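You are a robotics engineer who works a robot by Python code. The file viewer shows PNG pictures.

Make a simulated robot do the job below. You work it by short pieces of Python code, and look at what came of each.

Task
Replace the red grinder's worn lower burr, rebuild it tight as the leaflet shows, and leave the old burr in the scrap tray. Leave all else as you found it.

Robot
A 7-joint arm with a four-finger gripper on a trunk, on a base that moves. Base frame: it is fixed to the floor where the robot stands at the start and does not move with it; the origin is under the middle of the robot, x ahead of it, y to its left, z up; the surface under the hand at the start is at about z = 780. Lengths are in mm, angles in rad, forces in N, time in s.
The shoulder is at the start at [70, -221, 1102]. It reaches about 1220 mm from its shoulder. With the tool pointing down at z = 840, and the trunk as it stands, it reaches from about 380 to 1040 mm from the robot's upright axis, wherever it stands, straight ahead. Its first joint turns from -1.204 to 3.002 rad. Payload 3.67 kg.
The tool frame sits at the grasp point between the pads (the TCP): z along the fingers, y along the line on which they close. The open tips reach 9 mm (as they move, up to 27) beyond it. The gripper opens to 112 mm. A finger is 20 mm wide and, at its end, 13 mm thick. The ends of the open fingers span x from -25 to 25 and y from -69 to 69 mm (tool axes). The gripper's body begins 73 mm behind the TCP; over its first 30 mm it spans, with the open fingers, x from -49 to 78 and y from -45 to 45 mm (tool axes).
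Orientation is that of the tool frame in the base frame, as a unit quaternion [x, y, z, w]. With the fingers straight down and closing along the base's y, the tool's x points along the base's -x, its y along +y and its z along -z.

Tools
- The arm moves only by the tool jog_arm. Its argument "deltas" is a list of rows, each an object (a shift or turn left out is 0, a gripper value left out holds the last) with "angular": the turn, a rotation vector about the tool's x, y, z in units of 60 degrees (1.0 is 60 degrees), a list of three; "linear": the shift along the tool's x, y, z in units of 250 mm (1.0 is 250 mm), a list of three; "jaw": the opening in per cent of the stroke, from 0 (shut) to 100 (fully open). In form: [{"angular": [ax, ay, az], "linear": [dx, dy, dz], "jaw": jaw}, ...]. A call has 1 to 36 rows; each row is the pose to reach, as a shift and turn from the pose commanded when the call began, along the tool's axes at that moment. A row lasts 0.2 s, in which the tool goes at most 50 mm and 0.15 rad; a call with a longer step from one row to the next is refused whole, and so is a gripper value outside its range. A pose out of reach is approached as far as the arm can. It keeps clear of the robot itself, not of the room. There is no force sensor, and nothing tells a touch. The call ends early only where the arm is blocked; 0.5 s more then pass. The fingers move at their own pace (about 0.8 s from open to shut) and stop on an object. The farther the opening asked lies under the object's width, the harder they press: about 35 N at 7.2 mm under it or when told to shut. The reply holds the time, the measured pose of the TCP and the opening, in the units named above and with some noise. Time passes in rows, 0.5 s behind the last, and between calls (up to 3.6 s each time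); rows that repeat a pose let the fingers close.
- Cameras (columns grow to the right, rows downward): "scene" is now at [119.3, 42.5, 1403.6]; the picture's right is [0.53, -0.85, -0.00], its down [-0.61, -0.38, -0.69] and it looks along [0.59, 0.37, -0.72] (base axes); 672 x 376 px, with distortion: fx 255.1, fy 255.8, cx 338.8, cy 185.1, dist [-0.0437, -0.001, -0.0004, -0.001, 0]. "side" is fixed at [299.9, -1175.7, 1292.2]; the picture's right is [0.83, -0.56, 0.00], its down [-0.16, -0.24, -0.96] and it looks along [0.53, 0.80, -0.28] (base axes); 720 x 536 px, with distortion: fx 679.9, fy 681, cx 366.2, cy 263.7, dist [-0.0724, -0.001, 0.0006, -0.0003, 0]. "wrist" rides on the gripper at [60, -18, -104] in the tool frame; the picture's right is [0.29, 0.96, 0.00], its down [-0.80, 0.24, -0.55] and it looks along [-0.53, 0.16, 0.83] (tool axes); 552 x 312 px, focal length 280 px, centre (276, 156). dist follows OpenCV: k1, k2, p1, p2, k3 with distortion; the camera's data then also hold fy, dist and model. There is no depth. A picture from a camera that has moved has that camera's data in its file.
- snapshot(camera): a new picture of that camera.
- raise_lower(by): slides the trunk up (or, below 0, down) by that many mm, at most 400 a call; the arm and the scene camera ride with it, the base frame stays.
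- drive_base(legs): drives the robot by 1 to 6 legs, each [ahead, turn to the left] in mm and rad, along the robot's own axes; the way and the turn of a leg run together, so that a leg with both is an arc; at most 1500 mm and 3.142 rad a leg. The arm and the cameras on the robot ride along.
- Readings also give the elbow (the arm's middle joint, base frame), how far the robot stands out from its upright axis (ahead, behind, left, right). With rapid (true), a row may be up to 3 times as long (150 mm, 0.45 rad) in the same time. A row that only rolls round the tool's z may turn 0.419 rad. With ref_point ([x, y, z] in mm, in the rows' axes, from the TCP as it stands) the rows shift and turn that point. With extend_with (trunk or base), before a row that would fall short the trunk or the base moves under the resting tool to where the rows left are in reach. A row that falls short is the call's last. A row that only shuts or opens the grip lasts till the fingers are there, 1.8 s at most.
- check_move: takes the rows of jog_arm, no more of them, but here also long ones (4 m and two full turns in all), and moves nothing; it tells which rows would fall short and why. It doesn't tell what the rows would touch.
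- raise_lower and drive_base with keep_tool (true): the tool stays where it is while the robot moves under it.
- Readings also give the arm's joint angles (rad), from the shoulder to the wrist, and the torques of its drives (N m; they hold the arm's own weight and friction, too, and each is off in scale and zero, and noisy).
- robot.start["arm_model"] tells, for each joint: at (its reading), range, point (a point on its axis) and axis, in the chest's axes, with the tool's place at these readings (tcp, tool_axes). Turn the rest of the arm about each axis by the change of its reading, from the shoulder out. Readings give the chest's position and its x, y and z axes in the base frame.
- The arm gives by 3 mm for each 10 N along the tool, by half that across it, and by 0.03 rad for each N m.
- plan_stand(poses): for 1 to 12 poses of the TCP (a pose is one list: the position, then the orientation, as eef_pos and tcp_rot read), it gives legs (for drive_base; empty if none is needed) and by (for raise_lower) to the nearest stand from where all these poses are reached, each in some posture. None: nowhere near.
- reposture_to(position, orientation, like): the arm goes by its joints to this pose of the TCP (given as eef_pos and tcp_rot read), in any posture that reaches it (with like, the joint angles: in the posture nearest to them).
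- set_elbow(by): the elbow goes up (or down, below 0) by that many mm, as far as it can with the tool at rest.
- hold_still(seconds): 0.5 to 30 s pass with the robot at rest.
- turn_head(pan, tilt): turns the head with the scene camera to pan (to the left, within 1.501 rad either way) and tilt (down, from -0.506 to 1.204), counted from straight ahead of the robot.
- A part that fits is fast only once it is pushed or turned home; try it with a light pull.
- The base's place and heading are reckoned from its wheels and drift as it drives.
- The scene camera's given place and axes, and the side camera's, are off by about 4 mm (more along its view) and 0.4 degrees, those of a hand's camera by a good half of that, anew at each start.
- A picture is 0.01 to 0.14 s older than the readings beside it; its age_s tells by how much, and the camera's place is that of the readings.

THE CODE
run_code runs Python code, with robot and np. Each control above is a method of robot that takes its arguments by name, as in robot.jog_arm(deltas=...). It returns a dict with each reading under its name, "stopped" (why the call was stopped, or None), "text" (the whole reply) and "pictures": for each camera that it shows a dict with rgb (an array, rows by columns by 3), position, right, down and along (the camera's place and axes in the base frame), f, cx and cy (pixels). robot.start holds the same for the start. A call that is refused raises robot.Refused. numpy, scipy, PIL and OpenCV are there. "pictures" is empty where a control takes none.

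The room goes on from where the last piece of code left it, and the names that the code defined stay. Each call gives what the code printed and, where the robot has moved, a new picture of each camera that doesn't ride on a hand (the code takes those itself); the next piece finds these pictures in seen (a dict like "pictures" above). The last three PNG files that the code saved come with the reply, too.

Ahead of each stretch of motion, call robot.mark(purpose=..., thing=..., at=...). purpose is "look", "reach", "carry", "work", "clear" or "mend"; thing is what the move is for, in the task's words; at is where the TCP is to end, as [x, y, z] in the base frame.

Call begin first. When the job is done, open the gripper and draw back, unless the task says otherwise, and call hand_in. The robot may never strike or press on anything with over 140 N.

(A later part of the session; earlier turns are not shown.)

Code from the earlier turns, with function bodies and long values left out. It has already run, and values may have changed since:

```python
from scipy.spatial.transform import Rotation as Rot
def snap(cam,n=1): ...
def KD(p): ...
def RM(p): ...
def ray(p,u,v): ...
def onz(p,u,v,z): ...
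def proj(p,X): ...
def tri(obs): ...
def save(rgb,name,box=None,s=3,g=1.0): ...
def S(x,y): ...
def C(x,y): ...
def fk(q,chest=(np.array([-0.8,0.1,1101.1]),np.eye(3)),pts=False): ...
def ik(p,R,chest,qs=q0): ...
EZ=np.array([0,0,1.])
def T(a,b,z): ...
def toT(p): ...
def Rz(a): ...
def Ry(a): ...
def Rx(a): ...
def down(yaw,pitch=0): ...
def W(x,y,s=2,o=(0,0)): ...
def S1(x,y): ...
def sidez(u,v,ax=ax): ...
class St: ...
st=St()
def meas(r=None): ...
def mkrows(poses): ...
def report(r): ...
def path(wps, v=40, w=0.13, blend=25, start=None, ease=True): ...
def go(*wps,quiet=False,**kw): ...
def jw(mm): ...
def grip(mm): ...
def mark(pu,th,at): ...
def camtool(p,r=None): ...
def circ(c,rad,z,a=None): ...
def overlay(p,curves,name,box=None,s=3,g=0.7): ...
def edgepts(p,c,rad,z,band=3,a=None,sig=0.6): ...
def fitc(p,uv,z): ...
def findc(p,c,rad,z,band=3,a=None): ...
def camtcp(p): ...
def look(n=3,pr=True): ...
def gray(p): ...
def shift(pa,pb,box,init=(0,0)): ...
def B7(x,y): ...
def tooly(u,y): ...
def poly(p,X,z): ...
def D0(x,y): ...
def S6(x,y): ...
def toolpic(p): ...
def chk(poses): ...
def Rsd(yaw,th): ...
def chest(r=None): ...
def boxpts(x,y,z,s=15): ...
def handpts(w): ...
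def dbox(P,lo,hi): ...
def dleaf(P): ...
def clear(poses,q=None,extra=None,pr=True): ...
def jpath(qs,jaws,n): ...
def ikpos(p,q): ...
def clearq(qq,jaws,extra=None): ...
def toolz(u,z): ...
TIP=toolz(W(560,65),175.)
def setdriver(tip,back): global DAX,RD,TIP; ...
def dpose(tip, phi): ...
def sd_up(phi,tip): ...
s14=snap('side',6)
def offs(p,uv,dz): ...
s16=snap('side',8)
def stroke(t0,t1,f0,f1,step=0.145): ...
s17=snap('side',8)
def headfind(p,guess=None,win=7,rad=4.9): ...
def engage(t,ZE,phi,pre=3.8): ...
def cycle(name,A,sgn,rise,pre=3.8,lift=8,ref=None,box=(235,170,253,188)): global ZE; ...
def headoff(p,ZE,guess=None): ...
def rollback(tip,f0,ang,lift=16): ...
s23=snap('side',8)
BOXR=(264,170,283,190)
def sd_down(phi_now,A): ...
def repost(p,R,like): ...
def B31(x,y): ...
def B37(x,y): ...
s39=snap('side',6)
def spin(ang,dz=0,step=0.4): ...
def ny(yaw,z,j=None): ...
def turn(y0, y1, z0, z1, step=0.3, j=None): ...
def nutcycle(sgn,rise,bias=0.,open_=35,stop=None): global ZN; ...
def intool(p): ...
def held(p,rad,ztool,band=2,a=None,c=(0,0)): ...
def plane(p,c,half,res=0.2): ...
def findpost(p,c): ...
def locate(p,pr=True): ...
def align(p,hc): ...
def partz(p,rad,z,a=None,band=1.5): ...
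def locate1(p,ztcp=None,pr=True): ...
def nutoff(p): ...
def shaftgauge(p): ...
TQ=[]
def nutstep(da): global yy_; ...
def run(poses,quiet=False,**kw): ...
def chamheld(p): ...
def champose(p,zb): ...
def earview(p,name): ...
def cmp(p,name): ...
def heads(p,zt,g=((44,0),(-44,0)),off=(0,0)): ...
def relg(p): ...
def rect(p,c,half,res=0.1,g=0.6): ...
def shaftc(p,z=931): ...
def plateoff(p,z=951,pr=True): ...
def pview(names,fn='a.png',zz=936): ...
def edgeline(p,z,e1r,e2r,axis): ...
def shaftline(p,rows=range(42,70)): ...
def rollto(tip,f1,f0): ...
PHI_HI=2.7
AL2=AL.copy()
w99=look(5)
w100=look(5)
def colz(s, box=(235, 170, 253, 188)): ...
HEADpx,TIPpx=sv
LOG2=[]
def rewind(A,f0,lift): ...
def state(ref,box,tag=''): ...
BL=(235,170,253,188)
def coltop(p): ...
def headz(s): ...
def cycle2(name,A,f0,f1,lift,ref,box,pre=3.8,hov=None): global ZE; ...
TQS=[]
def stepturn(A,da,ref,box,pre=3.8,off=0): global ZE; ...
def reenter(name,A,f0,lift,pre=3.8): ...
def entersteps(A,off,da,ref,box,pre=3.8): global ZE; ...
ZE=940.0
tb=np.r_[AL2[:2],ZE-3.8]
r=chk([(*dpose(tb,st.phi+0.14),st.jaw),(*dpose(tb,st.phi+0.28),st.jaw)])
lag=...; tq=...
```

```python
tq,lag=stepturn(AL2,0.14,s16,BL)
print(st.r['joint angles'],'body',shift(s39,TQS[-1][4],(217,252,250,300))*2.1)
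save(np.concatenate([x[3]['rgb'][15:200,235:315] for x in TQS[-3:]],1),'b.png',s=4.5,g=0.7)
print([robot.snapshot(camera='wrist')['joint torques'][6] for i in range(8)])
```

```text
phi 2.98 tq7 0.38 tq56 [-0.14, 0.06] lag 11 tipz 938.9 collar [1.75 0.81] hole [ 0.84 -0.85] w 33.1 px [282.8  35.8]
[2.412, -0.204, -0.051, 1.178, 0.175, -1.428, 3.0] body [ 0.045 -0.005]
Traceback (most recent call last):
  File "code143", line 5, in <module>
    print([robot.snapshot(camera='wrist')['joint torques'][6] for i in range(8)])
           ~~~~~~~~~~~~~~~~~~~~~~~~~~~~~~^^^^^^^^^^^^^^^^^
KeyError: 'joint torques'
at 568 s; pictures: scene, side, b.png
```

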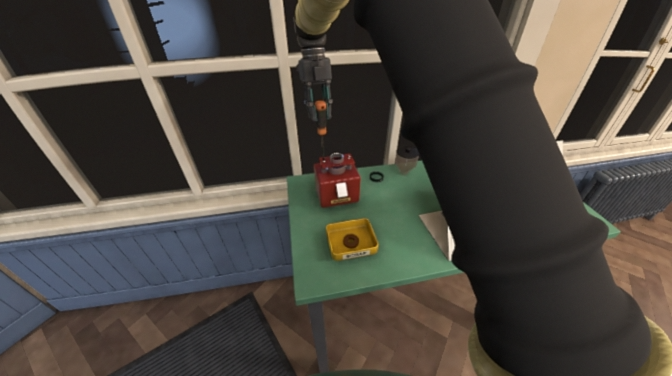

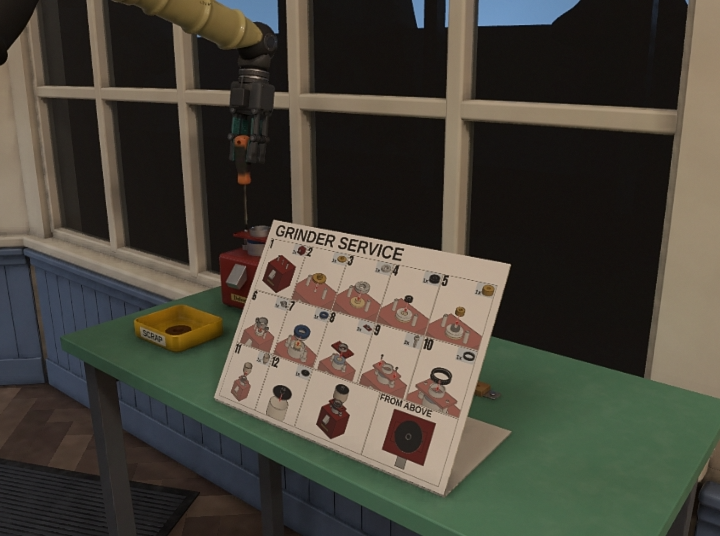

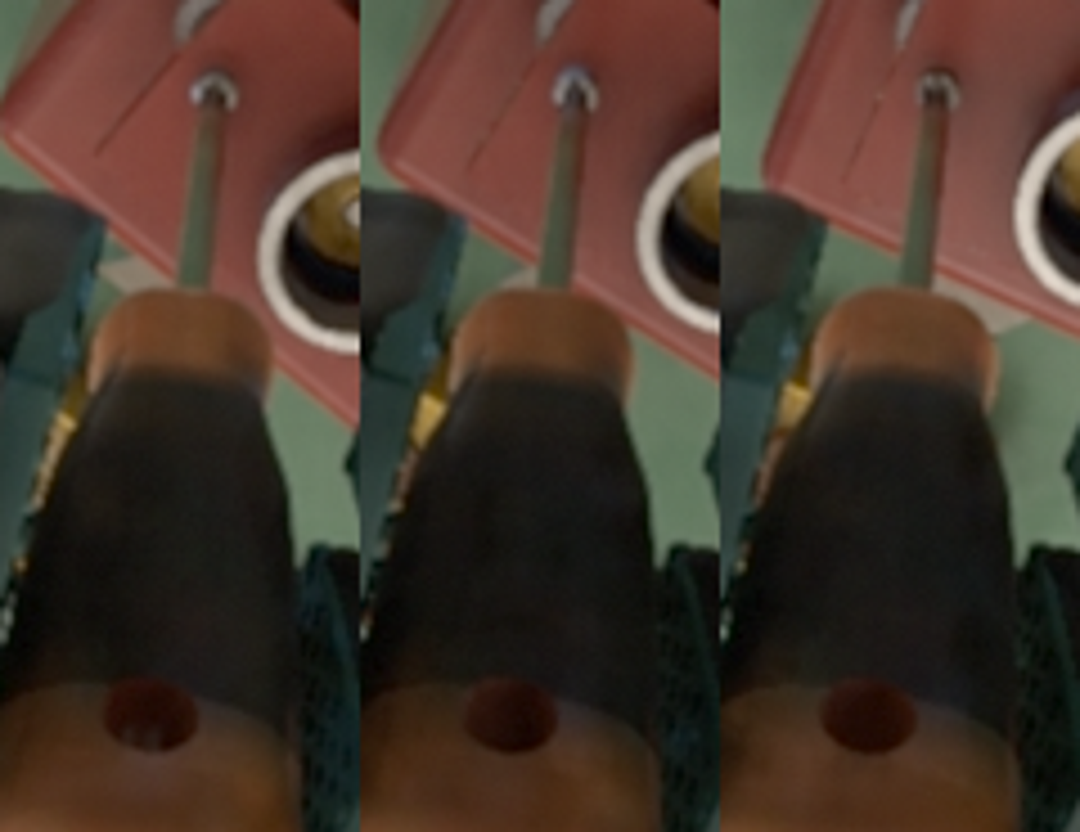

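```python
ZE=939.5
f0=st.phi-np.pi/2-0.05
ps=rewind(AL2,f0,8)
tipsT=np.array([toT(p+R@TIP) for p,R,j in ps]);print(np.c_[tipsT,np.linalg.norm(tipsT[:,:2]-[890.7,-163.7],axis=1)])
wa,sa,off=reenter('left screw',AL2,f0,8)
print('head',shift(s14,sa,(242,227,250,234),(0,-1))*2.1,headz(sa))
run(engage(np.r_[AL2[:2],ZE]+off,ZE,st.phi,3.8),quiet=True)
_=state(s16,BL,'entered')
tq,lag=stepturn(AL2,0.148,s16,BL,off=off*0.5)
for i in range(3):
    if abs(tq)>0.85: break
    tq,lag=stepturn(AL2,0.148,s16,BL)
print('body',shift(s39,TQS[-1][4],(217,252,250,300))*2.1)
save(np.concatenate([x[3]['rgb'][15:200,235:315] for x in TQS[-4:]],1),'b.png',s=4.5,g=0.7)
```

```text
[[ 889.4   -119.7    943.5     44.019]
 [ 889.4   -119.7    947.5     44.019]
 [ 887.407 -114.1    947.716   49.709]
 [ 883.411 -109.742  948.355   54.448]
 [ 878.06  -107.33   949.313   57.77 ]
 [ 872.219 -107.255  950.435   59.394]
 [ 880.81  -113.477  948.967   51.187]
 [ 889.4   -119.7    947.5     44.019]
 [ 889.4   -119.7    946.      44.019]]
head px [282.072  28.816] 25.7 dz 5.9 off [-2.313  2.227  0.   ] screw by cam [ 891.464 -119.022  941.483]
head [-0.475  0.612] (np.float64(245.27), np.float64(230.02))
entered px [282.6  33.8] tip [ 888.268 -119.629  940.147] collar [-1.263  1.273] in hand [-0.878 -0.379]
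phi 1.51 tq7 0.51 tq56 [-0.07, 0.09] lag 17 tipz 939.7 collar [-0.56  1.29] hole [-0.28 -0.68] w 33.1 px [282.6  33.8]
phi 1.66 tq7 0.62 tq56 [0.0, 0.14] lag 27 tipz 939.6 collar [0.08 1.08] hole [ 0.09 -0.97] w 33.1 px [282.8  35.6]
phi 1.80 tq7 0.71 tq56 [-0.53, 0.15] lag 22 tipz 939.3 collar [-0.09  1.07] hole [ 0.01 -1.12] w 33.1 px [283.4  34.2]
phi 1.95 tq7 0.88 tq56 [-0.6, 0.38] lag 23 tipz 939.9 collar [0.76 1.03] hole [ 0.22 -0.69] w 33.1 px [282.8  34.2]
body [0.032 0.012]
at 575 s; pictures: scene, side, b.png
```

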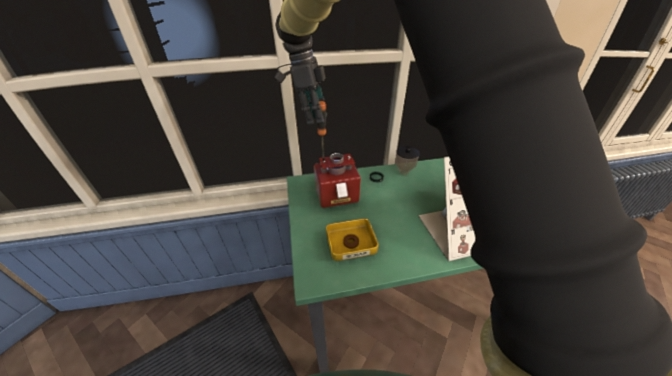

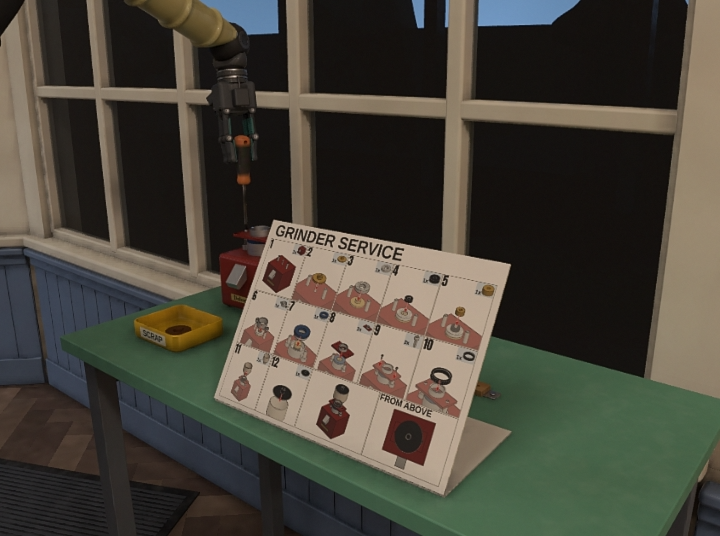

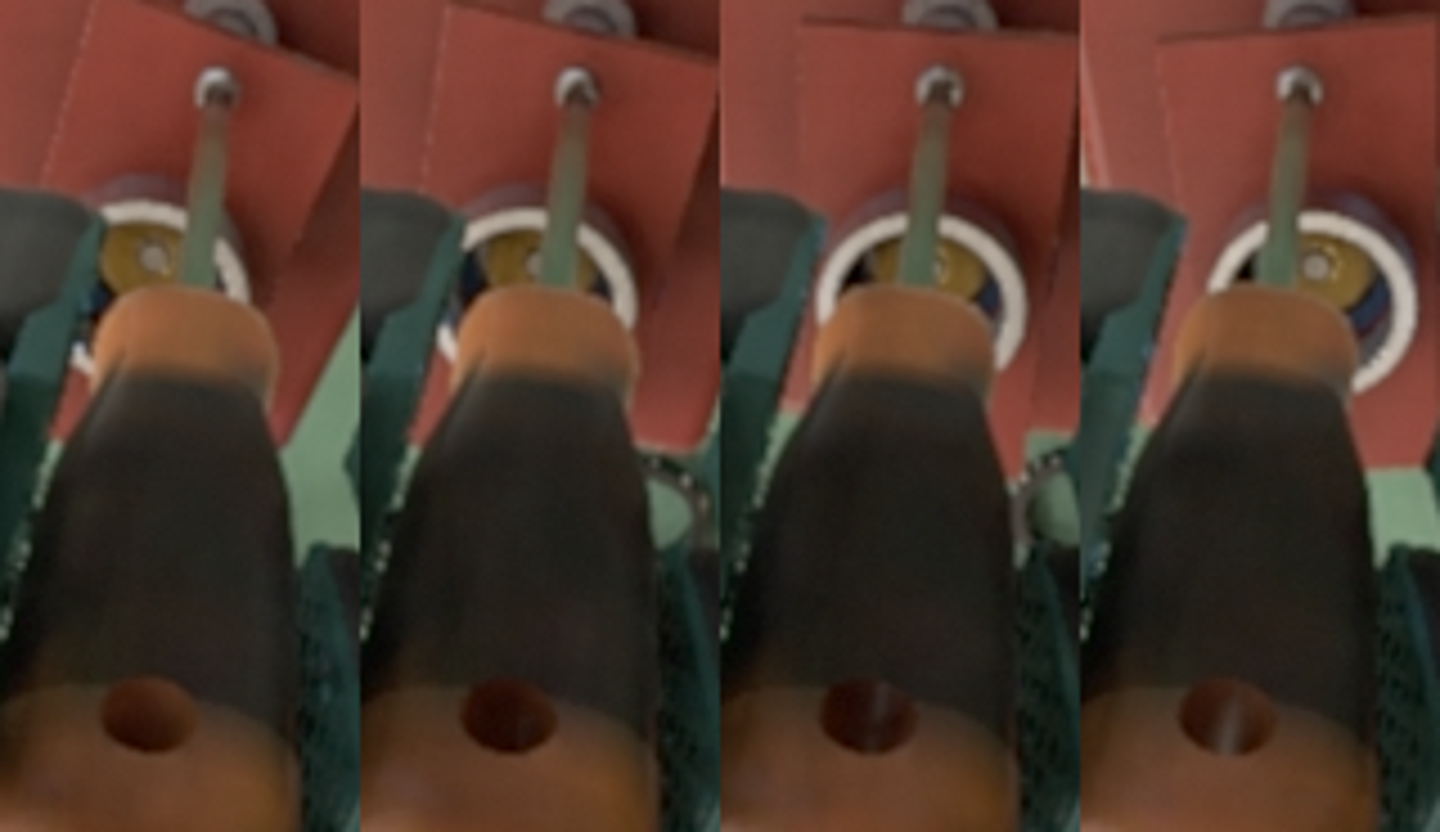

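```python
for i in range(3):
    tq,lag=stepturn(AL2,0.148,s16,BL)
    b=shift(s39,TQS[-1][4],(217,252,250,300))*2.1;print('   body',b)
    if tq>1.15 or tq<0.6 or abs(b[0])>0.3 or abs(st.r['gripper_width']-33.1)>0.6: break
save(np.concatenate([x[3]['rgb'][15:200,235:315] for x in TQS[-4:]],1),'b.png',s=4.5,g=0.7)
```

```text
phi 2.10 tq7 0.90 tq56 [-0.19, 0.38] lag 27 tipz 940.3 collar [0.94 1.15] hole [-0.06 -0.5 ] w 33.1 px [283.2  33.4]
   body [0.019 0.013]
phi 2.25 tq7 0.85 tq56 [0.15, 0.1] lag 27 tipz 938.6 collar [0.49 0.88] hole [-0.13 -0.23] w 33.1 px [283.2  33.2]
   body [0.028 0.002]
phi 2.40 tq7 1.12 tq56 [-0.3, 0.22] lag 31 tipz 939.7 collar [0.86 1.05] hole [ 0.42 -0.37] w 33.1 px [283.4  33.8]
   body [ 0.025 -0.012]
at 576 s; pictures: scene, side, b.png
```

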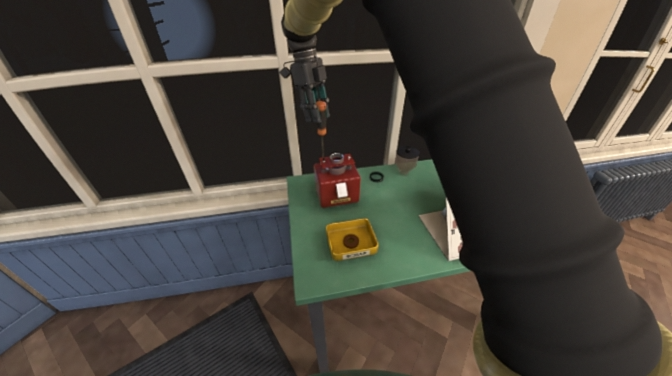

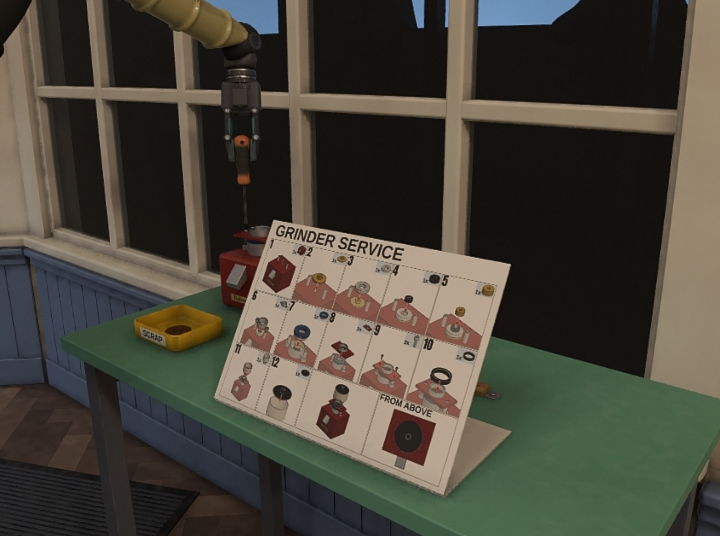

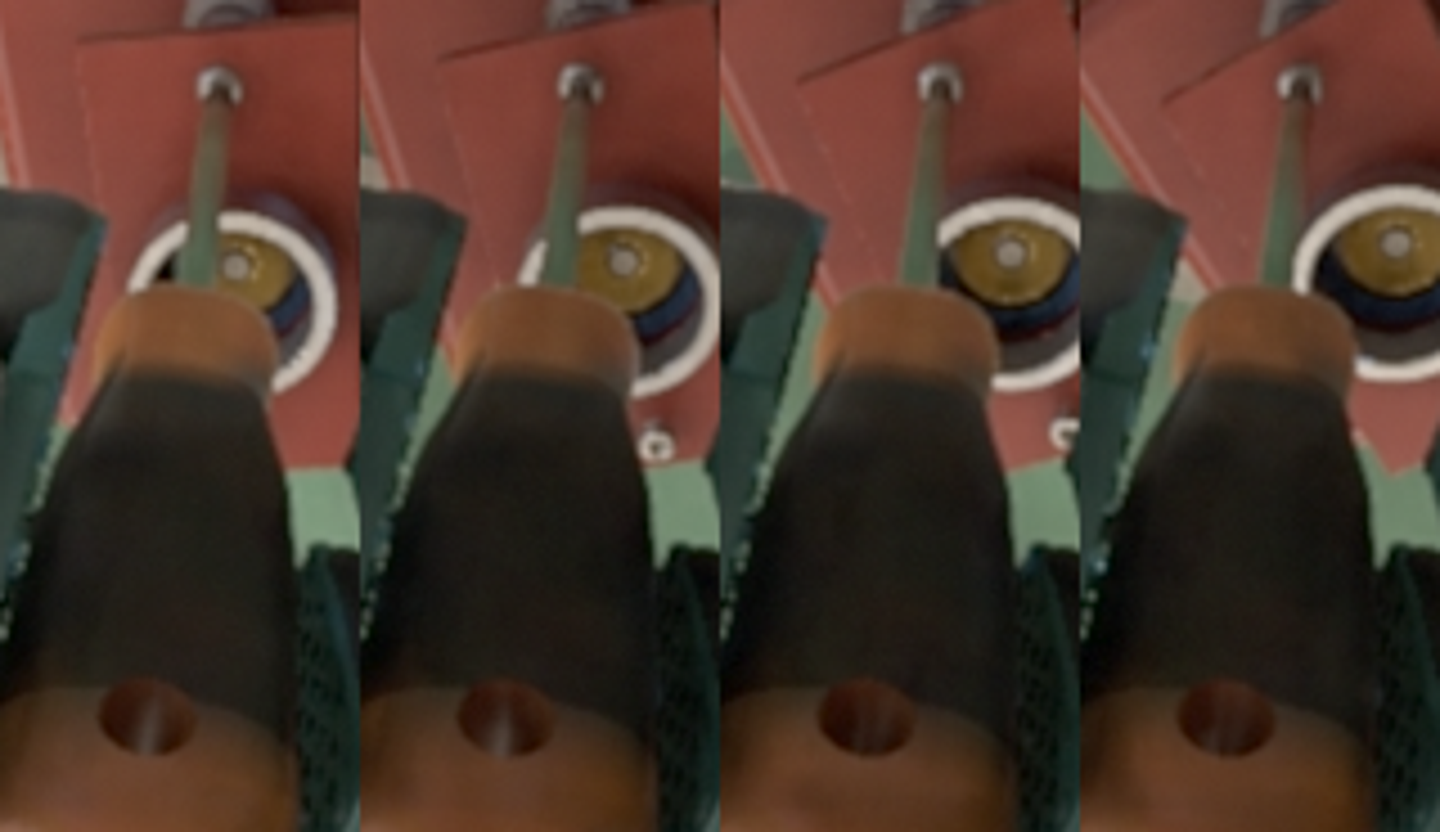

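```python
AR2=T(892.0,-207.7,0);f1=st.phi
ZL_final=ZE;ZE=944.2
ps=[(*dpose(np.r_[AL2[:2],z],f1-0.03),st.jaw) for z in (942,953)]
for k,(x,z) in enumerate([(0.12,963),(0.5,965),(0.88,964),(1.0,962)]):
    ps.append((*dpose(np.r_[(AL2+(AR2-AL2)*x)[:2],z],f1-0.03-0.12*(k+1)),st.jaw))
fa=f1-0.03-0.48;f0=-3.0
p,R=ps[-1][:2];n=int(np.ceil((fa-f0)/0.41))
ps+=[(p,R@Rz((f0-fa)*i/n),st.jaw) for i in range(1,n+1)]
p1,R1=ps[-1][:2];tq_=np.r_[AR2[:2],960];p2,R2=dpose(tq_,f0);rv=Rot.from_matrix(R1.T@R2).as_rotvec();n=int(np.ceil(np.linalg.norm(rv)/0.145));t1=p1+R1@TIP
for i in range(1,n+1):
    R=R1@Rot.from_rotvec(rv*i/n).as_matrix();ps.append((t1+(tq_-t1)*i/n-R@TIP,R,st.jaw))
ps+=[(*dpose(np.r_[AR2[:2],ZE+6.5],f0),st.jaw)]
tipsT=np.array([toT(p+R@TIP) for p,R,j in ps]);print(np.c_[tipsT,np.linalg.norm(tipsT[:,:2]-[890.7,-163.7],axis=1)])
r=chk(ps)
if 'every row' in r['text']:
    mark('carry','screwdriver',ps[-1][0])
    run(ps);st.phi=f0
    w102=look(5);s102=snap('side',10)
    d=headoff(w102,ZE)
    save(w102['rgb'],'a.png',(200,0,340,110),7,0.7)
    print('left head',shift(s14,s102,(242,227,250,234),(0,0))*2.1,headz(s102),headz(s14))
    save(np.concatenate([x['rgb'][170:260,225:300] for x in [s14,s102]],1),'b.png',s=8,g=0.7)
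```

```text
[[ 889.4   -119.7    942.      44.019]
 [ 889.4   -119.7    953.      44.019]
 [ 889.712 -130.26   963.      33.455]
 [ 890.7   -163.7    965.       0.   ]
 [ 891.688 -197.14   964.      33.455]
 [ 892.    -207.7    962.      44.019]
 [ 886.082 -206.908  962.218   43.454]
 [ 880.355 -208.485  962.863   45.965]
 [ 875.755 -212.175  963.828   50.727]
 [ 873.035 -217.374  964.956   56.506]
 [ 872.639 -223.232  966.063   62.212]
 [ 874.631 -228.793  966.967   67.047]
 [ 878.687 -233.146  967.522   70.477]
 [ 884.142 -235.58   967.635   72.178]
 [ 890.106 -235.698  967.289   72.   ]
 [ 895.604 -233.48   966.541   69.952]
 [ 899.736 -229.289  965.512   66.208]
 [ 901.828 -223.809  964.37    61.131]
 [ 896.914 -215.755  962.185   52.424]
 [ 892.    -207.7    960.      44.019]
 [ 892.    -207.7    950.7     44.019]]
every row is in reach
t 581.1 T [ 912.911 -211.856 1125.2  ] err [ 1.903 -1.465 -1.374] rot [ 3.  2. -1.] w 33.1 q [2.122, 0.482, 1.054, 1.185, -0.909, -1.696, -2.431] tq [42.02, -6.55, 20.13, -9.22, 0.66, -0.35, -0.02] 
cam-tcp [ 913.303 -211.971 1125.521] vs cmd [ 2.295 -1.581 -1.053] rot [ 1.9  1.2 -0.9]
head px [281.043  33.046] 13.6 dz 5.7 off [-1.042  1.739  0.   ] screw by cam [ 892.668 -208.347  946.342]
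left head [-0.061  0.594] (np.float64(245.51), np.float64(230.0)) (np.float64(245.53), np.float64(229.75))
at 581 s; pictures: scene, side, a.png, b.png
```

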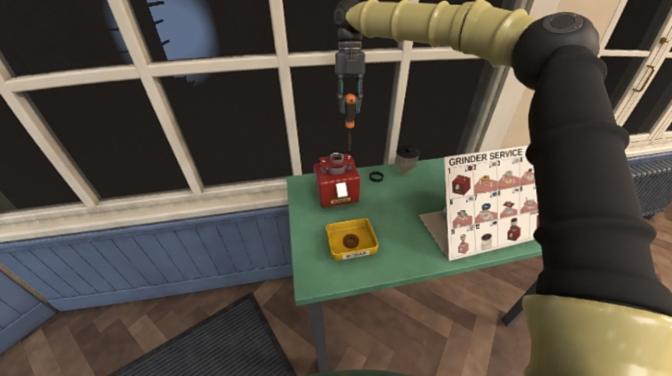

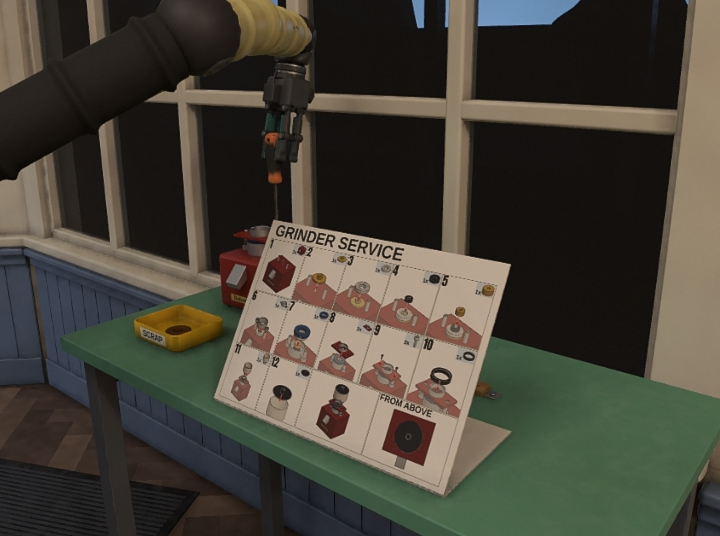

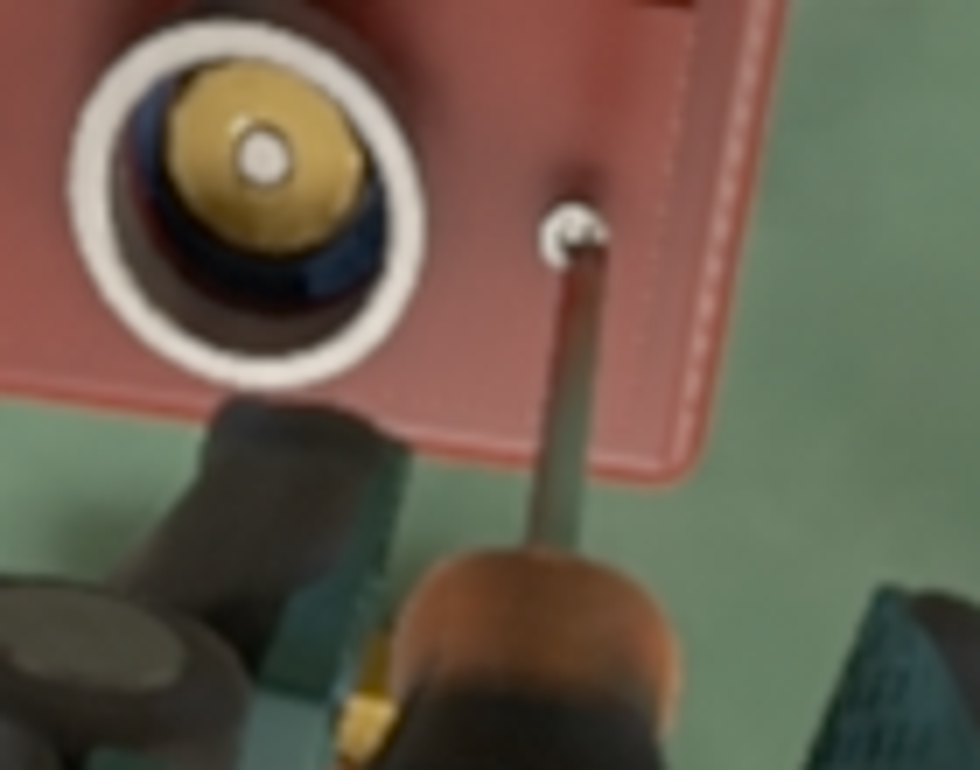

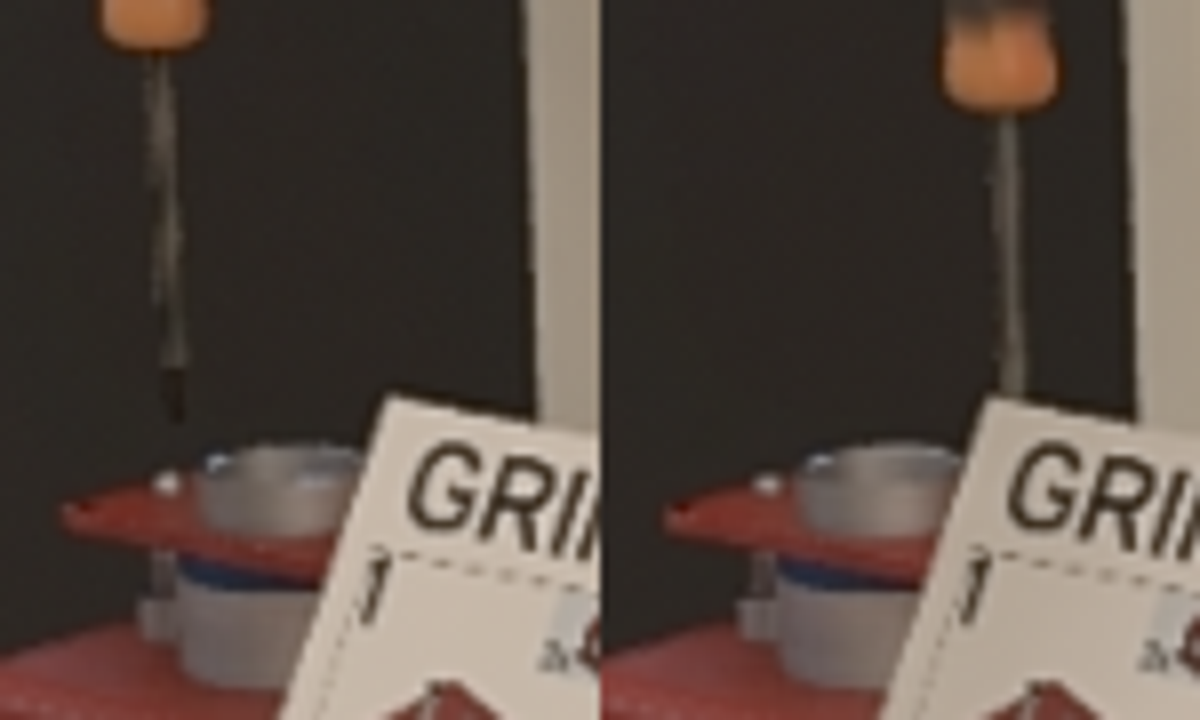

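```python
mark('work','right screw',dpose(np.r_[AR2[:2],ZE],PHI_HI)[0])
off=d*0.8
run(engage(np.r_[AR2[:2],ZE]+off,ZE,st.phi,3.0))
w103,s103=state(s23,BOXR,'entered')
save(np.concatenate([w100['rgb'][10:60,255:305],w103['rgb'][10:60,255:305]],1),'a.png',s=10,g=0.7)
```

```text
t 581.9 T [ 910.685 -210.935 1123.2  ] err [ 0.511 -1.936  6.126] rot [ 4. -4. -1.] w 33.1 q [2.122, 0.487, 1.051, 1.201, -0.913, -1.681, -2.426] tq [34.02, -7.19, 13.64, -6.82, 0.34, -0.36, -0.08] 
entered px [280.8  33.2] tip [ 893.717 -208.138  946.375] collar [ 1.647 -7.105] in hand [ 0.402 -0.444]
at 582 s; pictures: scene, side, a.png
```

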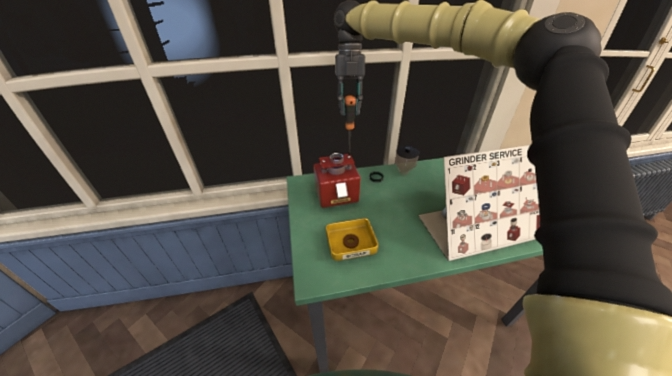

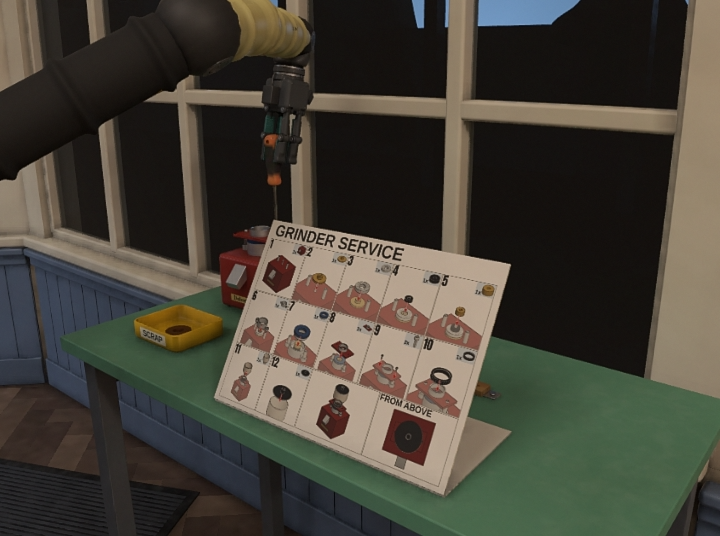

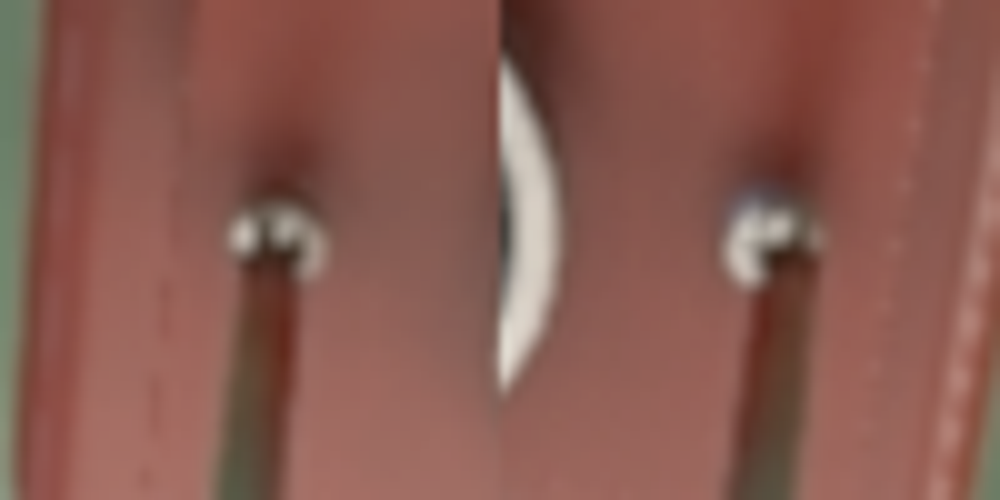

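```python
mark('mend','right screw',dpose(np.r_[AR2[:2],ZE],st.phi)[0])
a,R=camtcp(w103)
mv=onz(w103,280.9,33.2,947)-onz(w103,283.5,33.0,947);print(toT(mv))
cur=np.r_[AR2[:2],0]+off
run([(*dpose(cur+EZ*(ZE+4),st.phi),st.jaw),(*dpose(cur+mv*0.6+EZ*(ZE+7.5),st.phi),st.jaw)])
cur=cur+mv*0.6
w104=look(8);s104=snap('side',8)
print(shaftline(w104),shaftline(w102),shaftline(w99),headfind(w104))
save(np.concatenate([x['rgb'][15:85,262:302] for x in (w99,w102,w103,w104)],1),'a.png',s=10,g=0.7)
```

```text
[-0.575  2.338  0.   ]
t 583.5 T [ 909.323 -208.296 1126.7  ] err [-0.506 -0.7   -0.874] rot [ 1.  2. -1.] w 33.1 q [2.128, 0.482, 1.049, 1.194, -0.904, -1.693, -2.426] tq [40.7, -7.7, 20.32, -9.91, 0.68, -0.31, -0.06] 
cam-tcp [ 911.484 -210.298 1127.175] vs cmd [ 1.655 -2.702 -0.399] rot [ 2.9 -0.5  0.4]
[ -0.404 290.643] [ -0.306 289.024] [ -0.131 280.763] (array([285. ,  30.8]), np.float64(15.8099608834841))
at 583 s; pictures: scene, side, a.png
```

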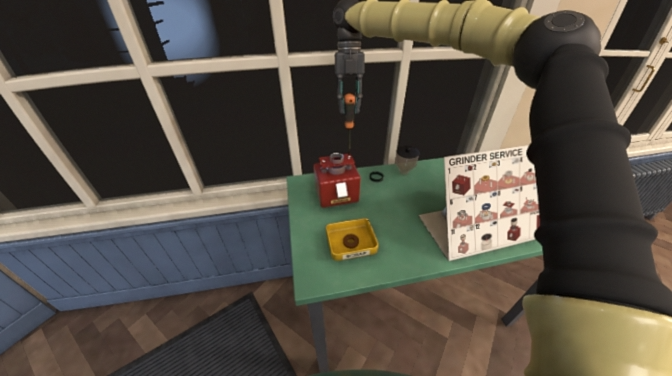

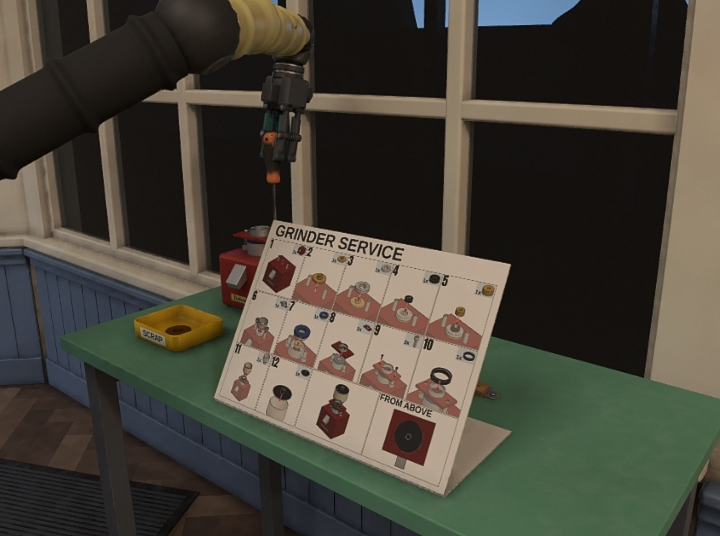

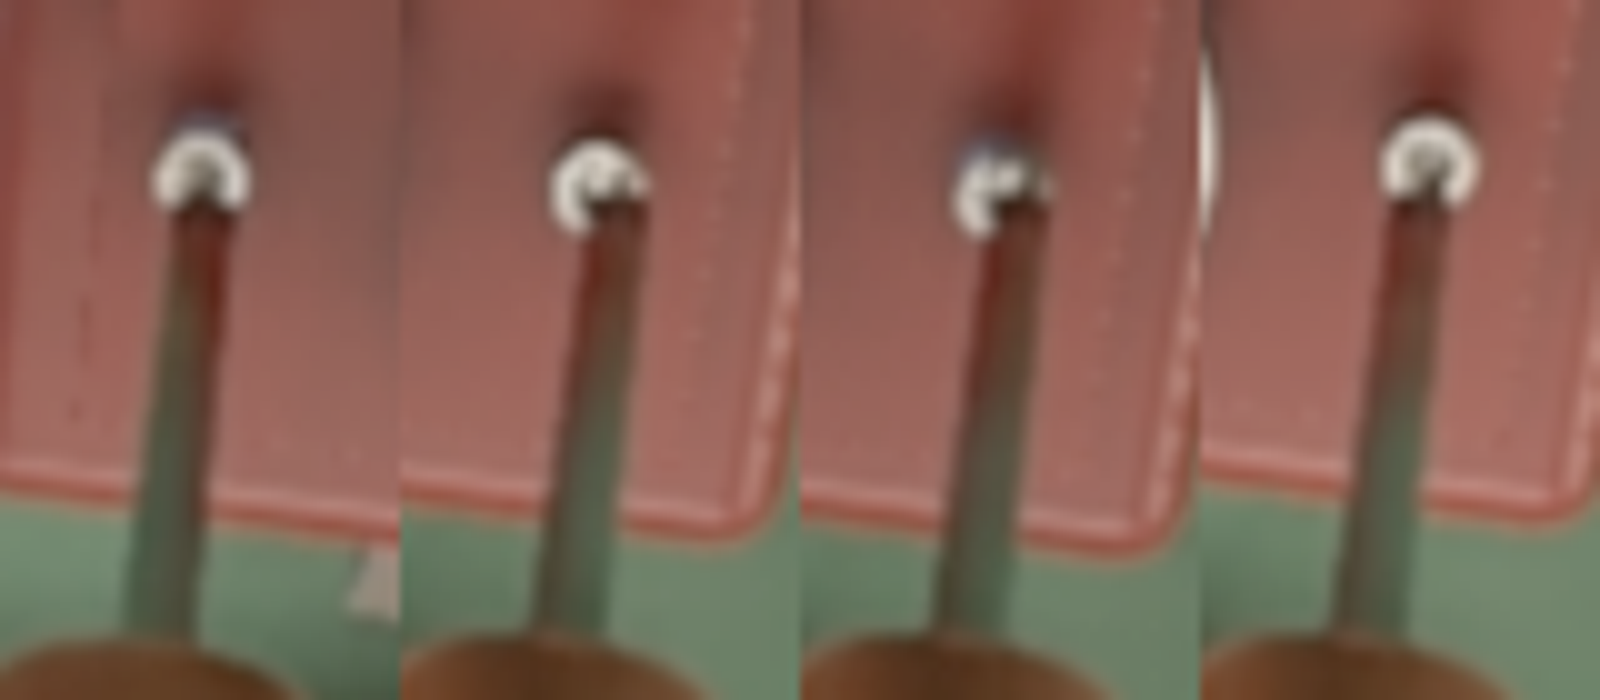

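```python
TIPpx=TIPpx+np.array([1.3,0.0]);HEADpx=np.array([284.0,33.8]);HP=toolz(HEADpx,174.0)
setdriver(toolz(TIPpx,176.3),np.array([-21.7,0.1,-11]));print(TIP)
cur=st.p+st.R@TIP;print(toT(cur))
ZE=943.6
d=headoff(w104,ZE)
t=np.r_[cur[:2],ZE]+d*0.7
run(engage(t,ZE,st.phi,3.0))
w105,s105=state(s23,BOXR,'entered')
save(np.concatenate([w100['rgb'][10:60,255:305],w105['rgb'][10:60,255:305]],1),'a.png',s=10,g=0.7)
print(toT(t))
```

```text
[ 15.125   1.432 176.3  ]
[ 890.997 -206.097  951.632]
head px [285.098  30.909] 14.6 dz 7.6 off [-0.071 -0.757  0.   ] screw by cam [ 892.944 -210.002  945.868]
t 584.3 T [ 909.96  -208.604 1119.3  ] err [0.007 0.538 2.788] rot [-6. -5.  2.] w 33.1 q [2.124, 0.485, 1.044, 1.204, -0.908, -1.677, -2.423] tq [37.18, -8.31, 17.24, -7.9, 0.84, -0.16, -0.04] 
entered px [284.8  33. ] tip [ 892.116 -208.077  944.079] collar [-0.153 -4.085] in hand [ 0.504 -0.884]
[ 890.947 -206.627  943.6  ]
at 584 s; pictures: scene, side, a.png
```

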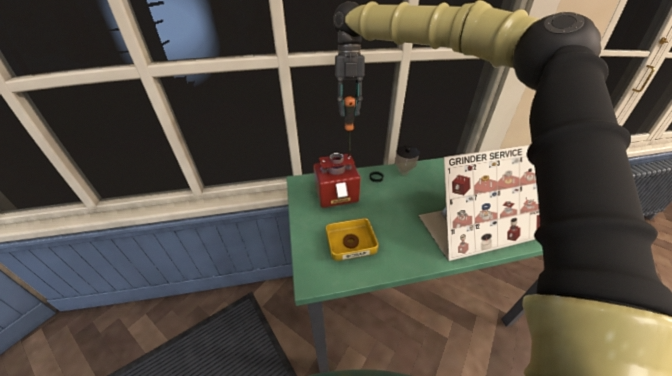

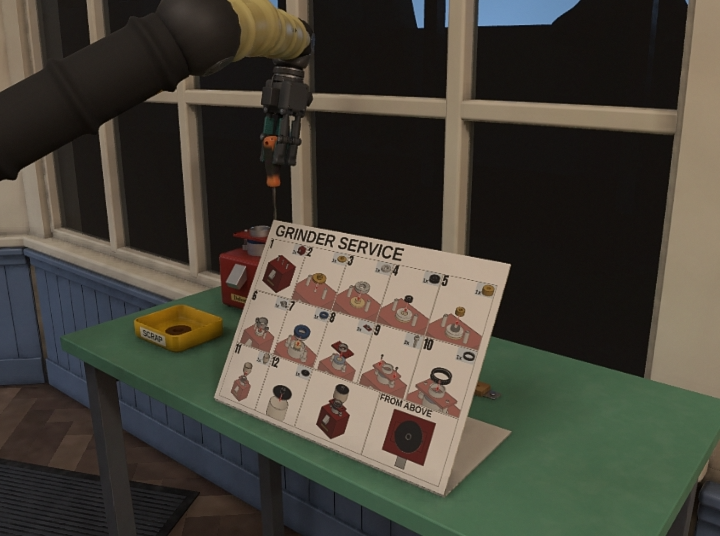

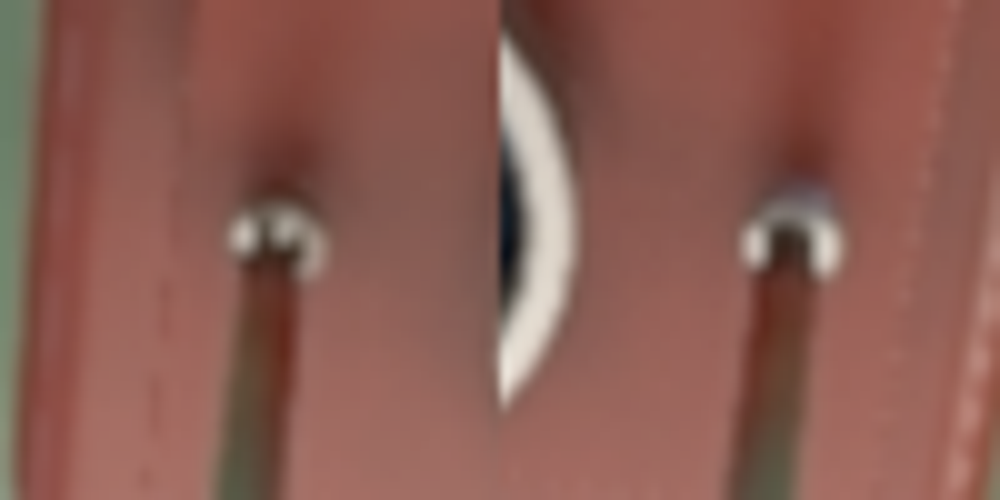

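```python
AR2=T(891.7,-207.3,0);ZE=943.9
mark('work','right screw',dpose(np.r_[AR2[:2],ZE],PHI_HI)[0])
tp=np.r_[AR2[:2],ZE];tb=tp-EZ*3.8;o_=t-tp;o_[2]=0
sk=stroke(tb,tb-EZ*0.72,st.phi,PHI_HI,0.148)
sk=[(p+o_*max(0,1-(i+1)/8),R,j) for i,(p,R,j) in enumerate(sk)]
run(sk[:36],quiet=True);run(sk[36:]);st.phi=PHI_HI;ZE-=0.72;TOT=5.7
wb,sb=state(s23,BOXR,'after 1')
tp=np.r_[AR2[:2],952]
for D in (2*np.pi+0.01,):
    rb=[(*dpose(tp,2.7),st.jaw)]+rollto(tp,2.7,2.7-D);sk=[(*dpose(tp,2.7-D+D*i/16),st.jaw) for i in range(1,15)]
    try: print(D,robot.check_move(deltas=mkrows(rb+sk))['text'])
    except Exception as e: print(D,e)
ps=rewind(AR2,-2.03,9);tipsT=np.array([toT(p+R@TIP) for p,R,j in ps]);print(np.c_[tipsT,np.linalg.norm(tipsT[:,:2]-[890.7,-163.7],axis=1)])
```

```text
t 593.2 T [ 908.787 -198.467 1119.3  ] err [-0.163  0.466  4.008] rot [ 5. -4.  5.] w 33.1 q [2.424, -0.148, -0.113, 1.215, 0.113, -1.395, 2.655] tq [33.77, 4.67, -3.85, -15.47, 0.19, -0.26, -0.05] 
after 1 px [281.6  35.4] tip [ 893.67  -206.88   942.816] collar [ 0.293 -3.529] in hand [ 1.344 -2.158]
6.293185307179586 every row is in reach
[[ 891.7   -207.3    947.18    43.611]
 [ 891.7   -207.3    952.18    43.611]
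 [ 888.633 -202.204  952.339   38.559]
 [ 883.887 -198.665  952.923   35.623]
 [ 878.187 -197.226  953.841   35.785]
 [ 872.409 -198.108  954.954   38.967]
 [ 867.439 -201.174  956.091   44.107]
 [ 864.039 -205.956  957.076   49.964]
 [ 862.731 -211.72   957.76    55.571]
 [ 863.714 -217.581  958.037   60.261]
 [ 866.839 -222.641  957.865   63.588]
 [ 871.626 -226.124  957.27    65.273]
 [ 877.341 -227.495  956.343   65.179]
 [ 883.107 -226.545  955.227   63.302]
 [ 887.404 -216.922  953.703   53.324]
 [ 891.7   -207.3    952.18    43.611]
 [ 891.7   -207.3    949.68    43.611]]
at 593 s; pictures: scene, side
```

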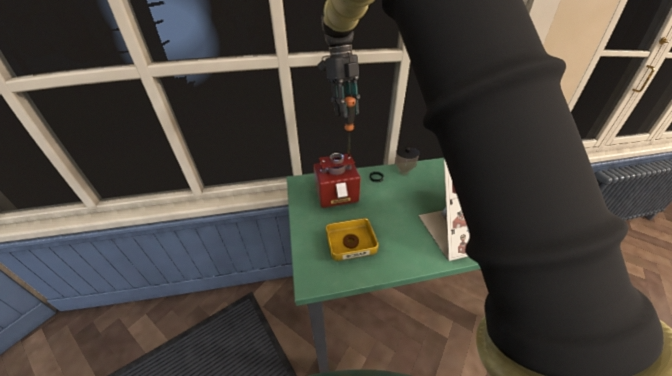

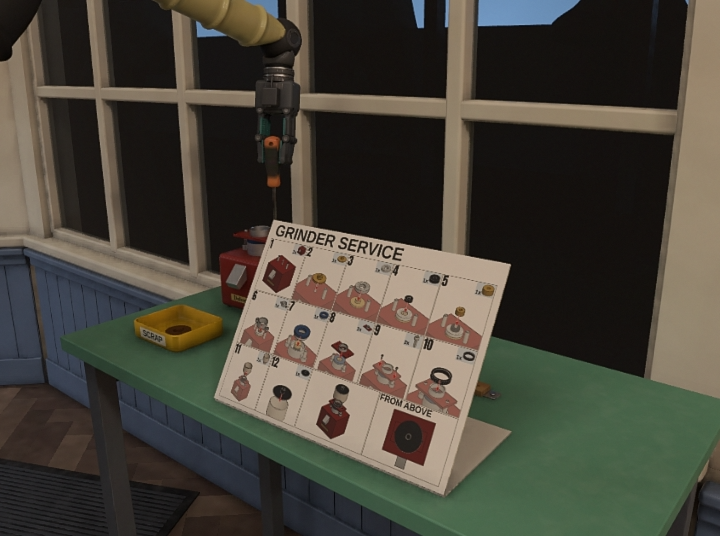

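```python
def cycle3(name,A,f0,f1,lift,ref,box,pre=3.8,stop=None):
    global ZE,TOT
    mark('work',name,dpose(np.r_[A[:2],ZE],f1)[0])
    ps=rewind(A,f0,lift)
    ps[-1]=(ps[-1][0]+EZ*1.0,)+ps[-1][1:]
    run(ps,quiet=True);st.phi=f0
    wa=look(3,False);d=headoff(wa,ZE)
    if np.linalg.norm(d)>4.5: raise RuntimeError('head not where expected')
    tp=np.r_[A[:2],ZE];t=tp+(d*0.75 if np.linalg.norm(d)>0.7 else 0);tb=tp-EZ*pre;rise=-0.8*(f1-f0)/(2*np.pi)
    sk=stroke(tb,tb+EZ*rise,f0,f1,0.148)
    sk=[(p+(t-tp)*max(0,1-(i+1)/8),R,j) for i,(p,R,j) in enumerate(sk)]
    en=([(*dpose(t+EZ*6,f0),st.jaw)] if np.linalg.norm(d)>1.2 else [])+engage(t,ZE,f0,pre)
    r=robot.check_move(deltas=mkrows(en[-1:]+sk[2::3]+sk[-1:]))
    if 'every row' not in r['text']: print(r['text']);raise RuntimeError('stroke out of reach')
    ps=en+sk
    run(ps[:36],quiet=len(ps)>36)
    if len(ps)>36: run(ps[36:])
    st.phi=f1;ZE+=rise;TOT+=f1-f0
    wb,sb=state(ref,box,'TOT %.1f'%TOT);LOG2.append((wa,None,wb,sb));return wa,wb,sb
ZE=943.0;PHI_HI=2.9
wa,wb,sb=cycle3('right screw',AR2,-2.02,2.9,9,s23,BOXR)
wa2,wb2,sb2=cycle3('right screw',AR2,2.9-2*np.pi-0.01,2.9,9,s23,BOXR)
save(np.concatenate([x['rgb'][15:85,262:302] for x in (wa,wb,wa2,wb2)],1),'a.png',s=8,g=0.7)
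```

```text
head px [282.858  31.011] 20.2 dz 6.3 off [1.089 0.757 0.   ] screw by cam [ 891.064 -210.378  943.696]
t 605.6 T [ 910.98  -201.792 1119.   ] err [0.712 0.736 4.515] rot [-7. -2.  8.] w 33.1 q [2.414, -0.147, -0.131, 1.201, 0.147, -1.414, 2.831] tq [32.91, 5.02, -3.61, -13.72, 0.72, -0.27, -0.05] 
TOT 10.6 px [283.8  36.6] tip [ 893.543 -207.906  942.747] collar [ 0.01 -3.11] in hand [ 1.556 -1.393]
head px [284.13   31.385] 17.1 dz 7.4 off [-0.591 -0.134  0.   ] screw by cam [ 892.473 -209.141  944.687]
t 620.4 T [ 911.638 -201.372 1116.6  ] err [1.37  1.155 2.916] rot [-8. -0. -0.] w 33.1 q [2.412, -0.122, -0.091, 1.196, 0.103, -1.415, 2.866] tq [33.21, 5.61, -2.91, -12.72, 0.49, -0.36, -0.04] 
TOT 16.9 px [284.2  34. ] tip [ 894.109 -207.32   941.167] collar [ 0.166 -2.345] in hand [ 1.668 -1.691]
at 620 s; pictures: scene, side, a.png
```

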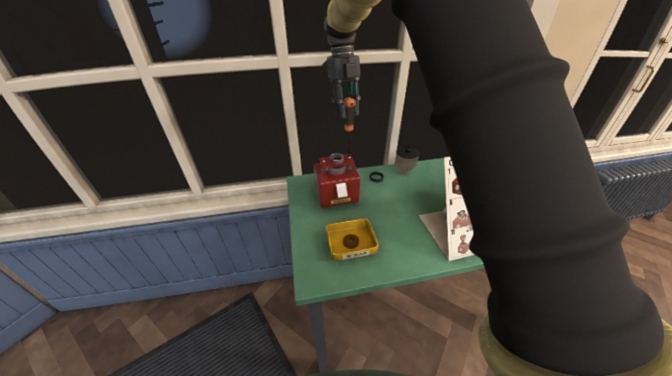

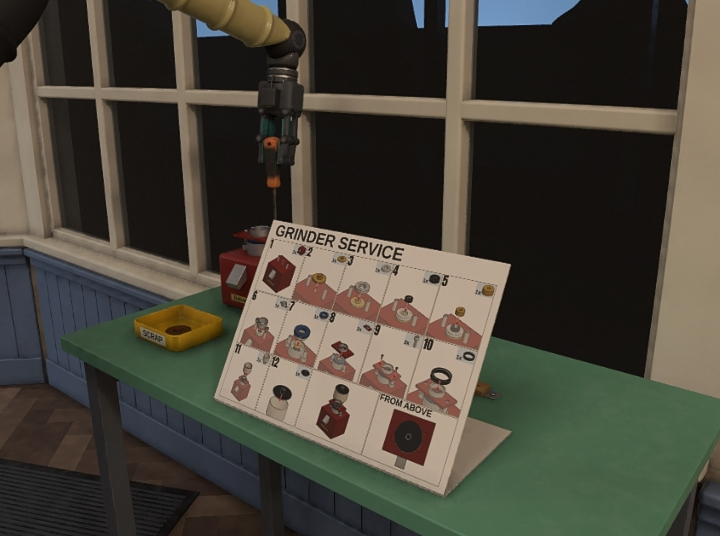

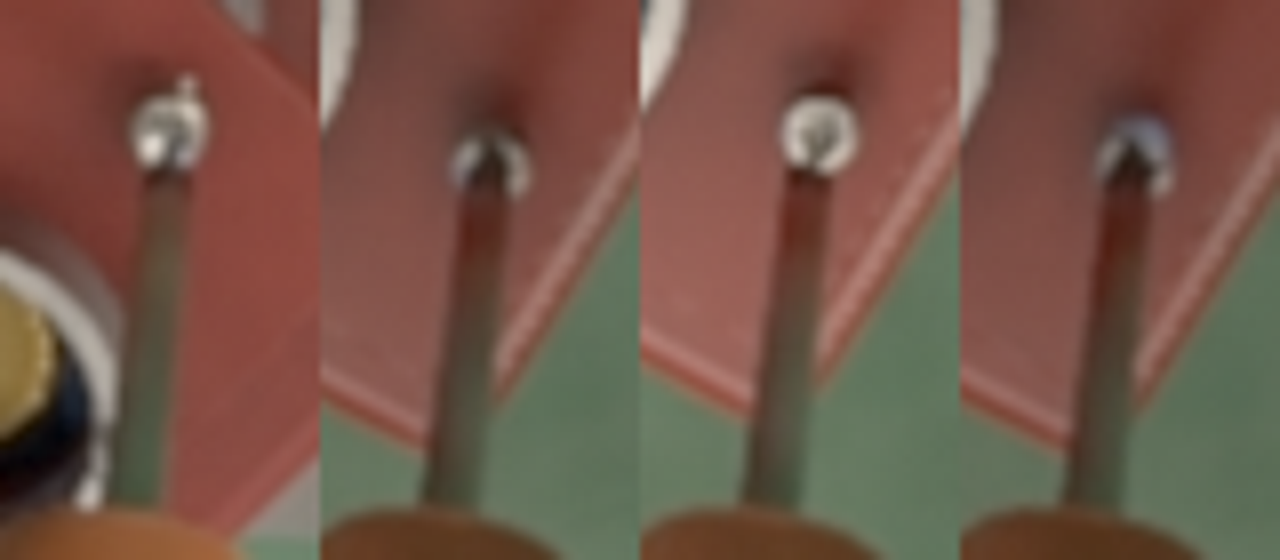

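```python
wa,wb,sb=cycle3('right screw',AR2,2.9-2*np.pi-0.01,2.9,9,s23,BOXR)
if abs(st.r['joint torques'][6])<0.25:
    wa2,wb2,sb2=cycle3('right screw',AR2,2.9-2*np.pi-0.01,2.9,9,s23,BOXR)
save(np.concatenate([x['rgb'][15:85,262:302] for x in (wa,wb,wa2,wb2)],1),'a.png',s=8,g=0.7)
print(ZE)
```

```text
head px [285.288  31.14 ] 14.7 dz 6.5 off [ 0.491 -0.786  0.   ] screw by cam [ 893.413 -209.891  942.68 ]
t 634.9 T [ 911.353 -201.281 1116.3  ] err [1.085 1.247 3.417] rot [2. 4. 1.] w 33.1 q [2.412, -0.103, -0.07, 1.196, 0.086, -1.415, 2.875] tq [33.71, 5.0, -2.93, -13.78, -0.2, 0.17, -0.03] 
TOT 23.2 px [284.2  35. ] tip [ 893.028 -207.286  941.01 ] collar [ 0.924 -1.381] in hand [ 1.664 -1.724]
head px [285.322  31.812] 19.6 dz 6.8 off [-0.09  -1.184  0.   ] screw by cam [ 893.815 -208.745  941.98 ]
t 649.6 T [ 910.769 -200.15  1115.1  ] err [0.501 2.378 3.018] rot [-6.  2.  4.] w 33.1 q [2.414, -0.106, -0.07, 1.197, 0.082, -1.412, 2.878] tq [33.29, 3.79, -2.73, -13.92, 0.52, -0.21, 0.01] 
TOT 29.5 px [284.2  35. ] tip [ 893.272 -207.014  940.005] collar [ 0.332 -0.716] in hand [ 2.22  -1.948]
939.9697464253562
at 650 s; pictures: scene, side, a.png
```

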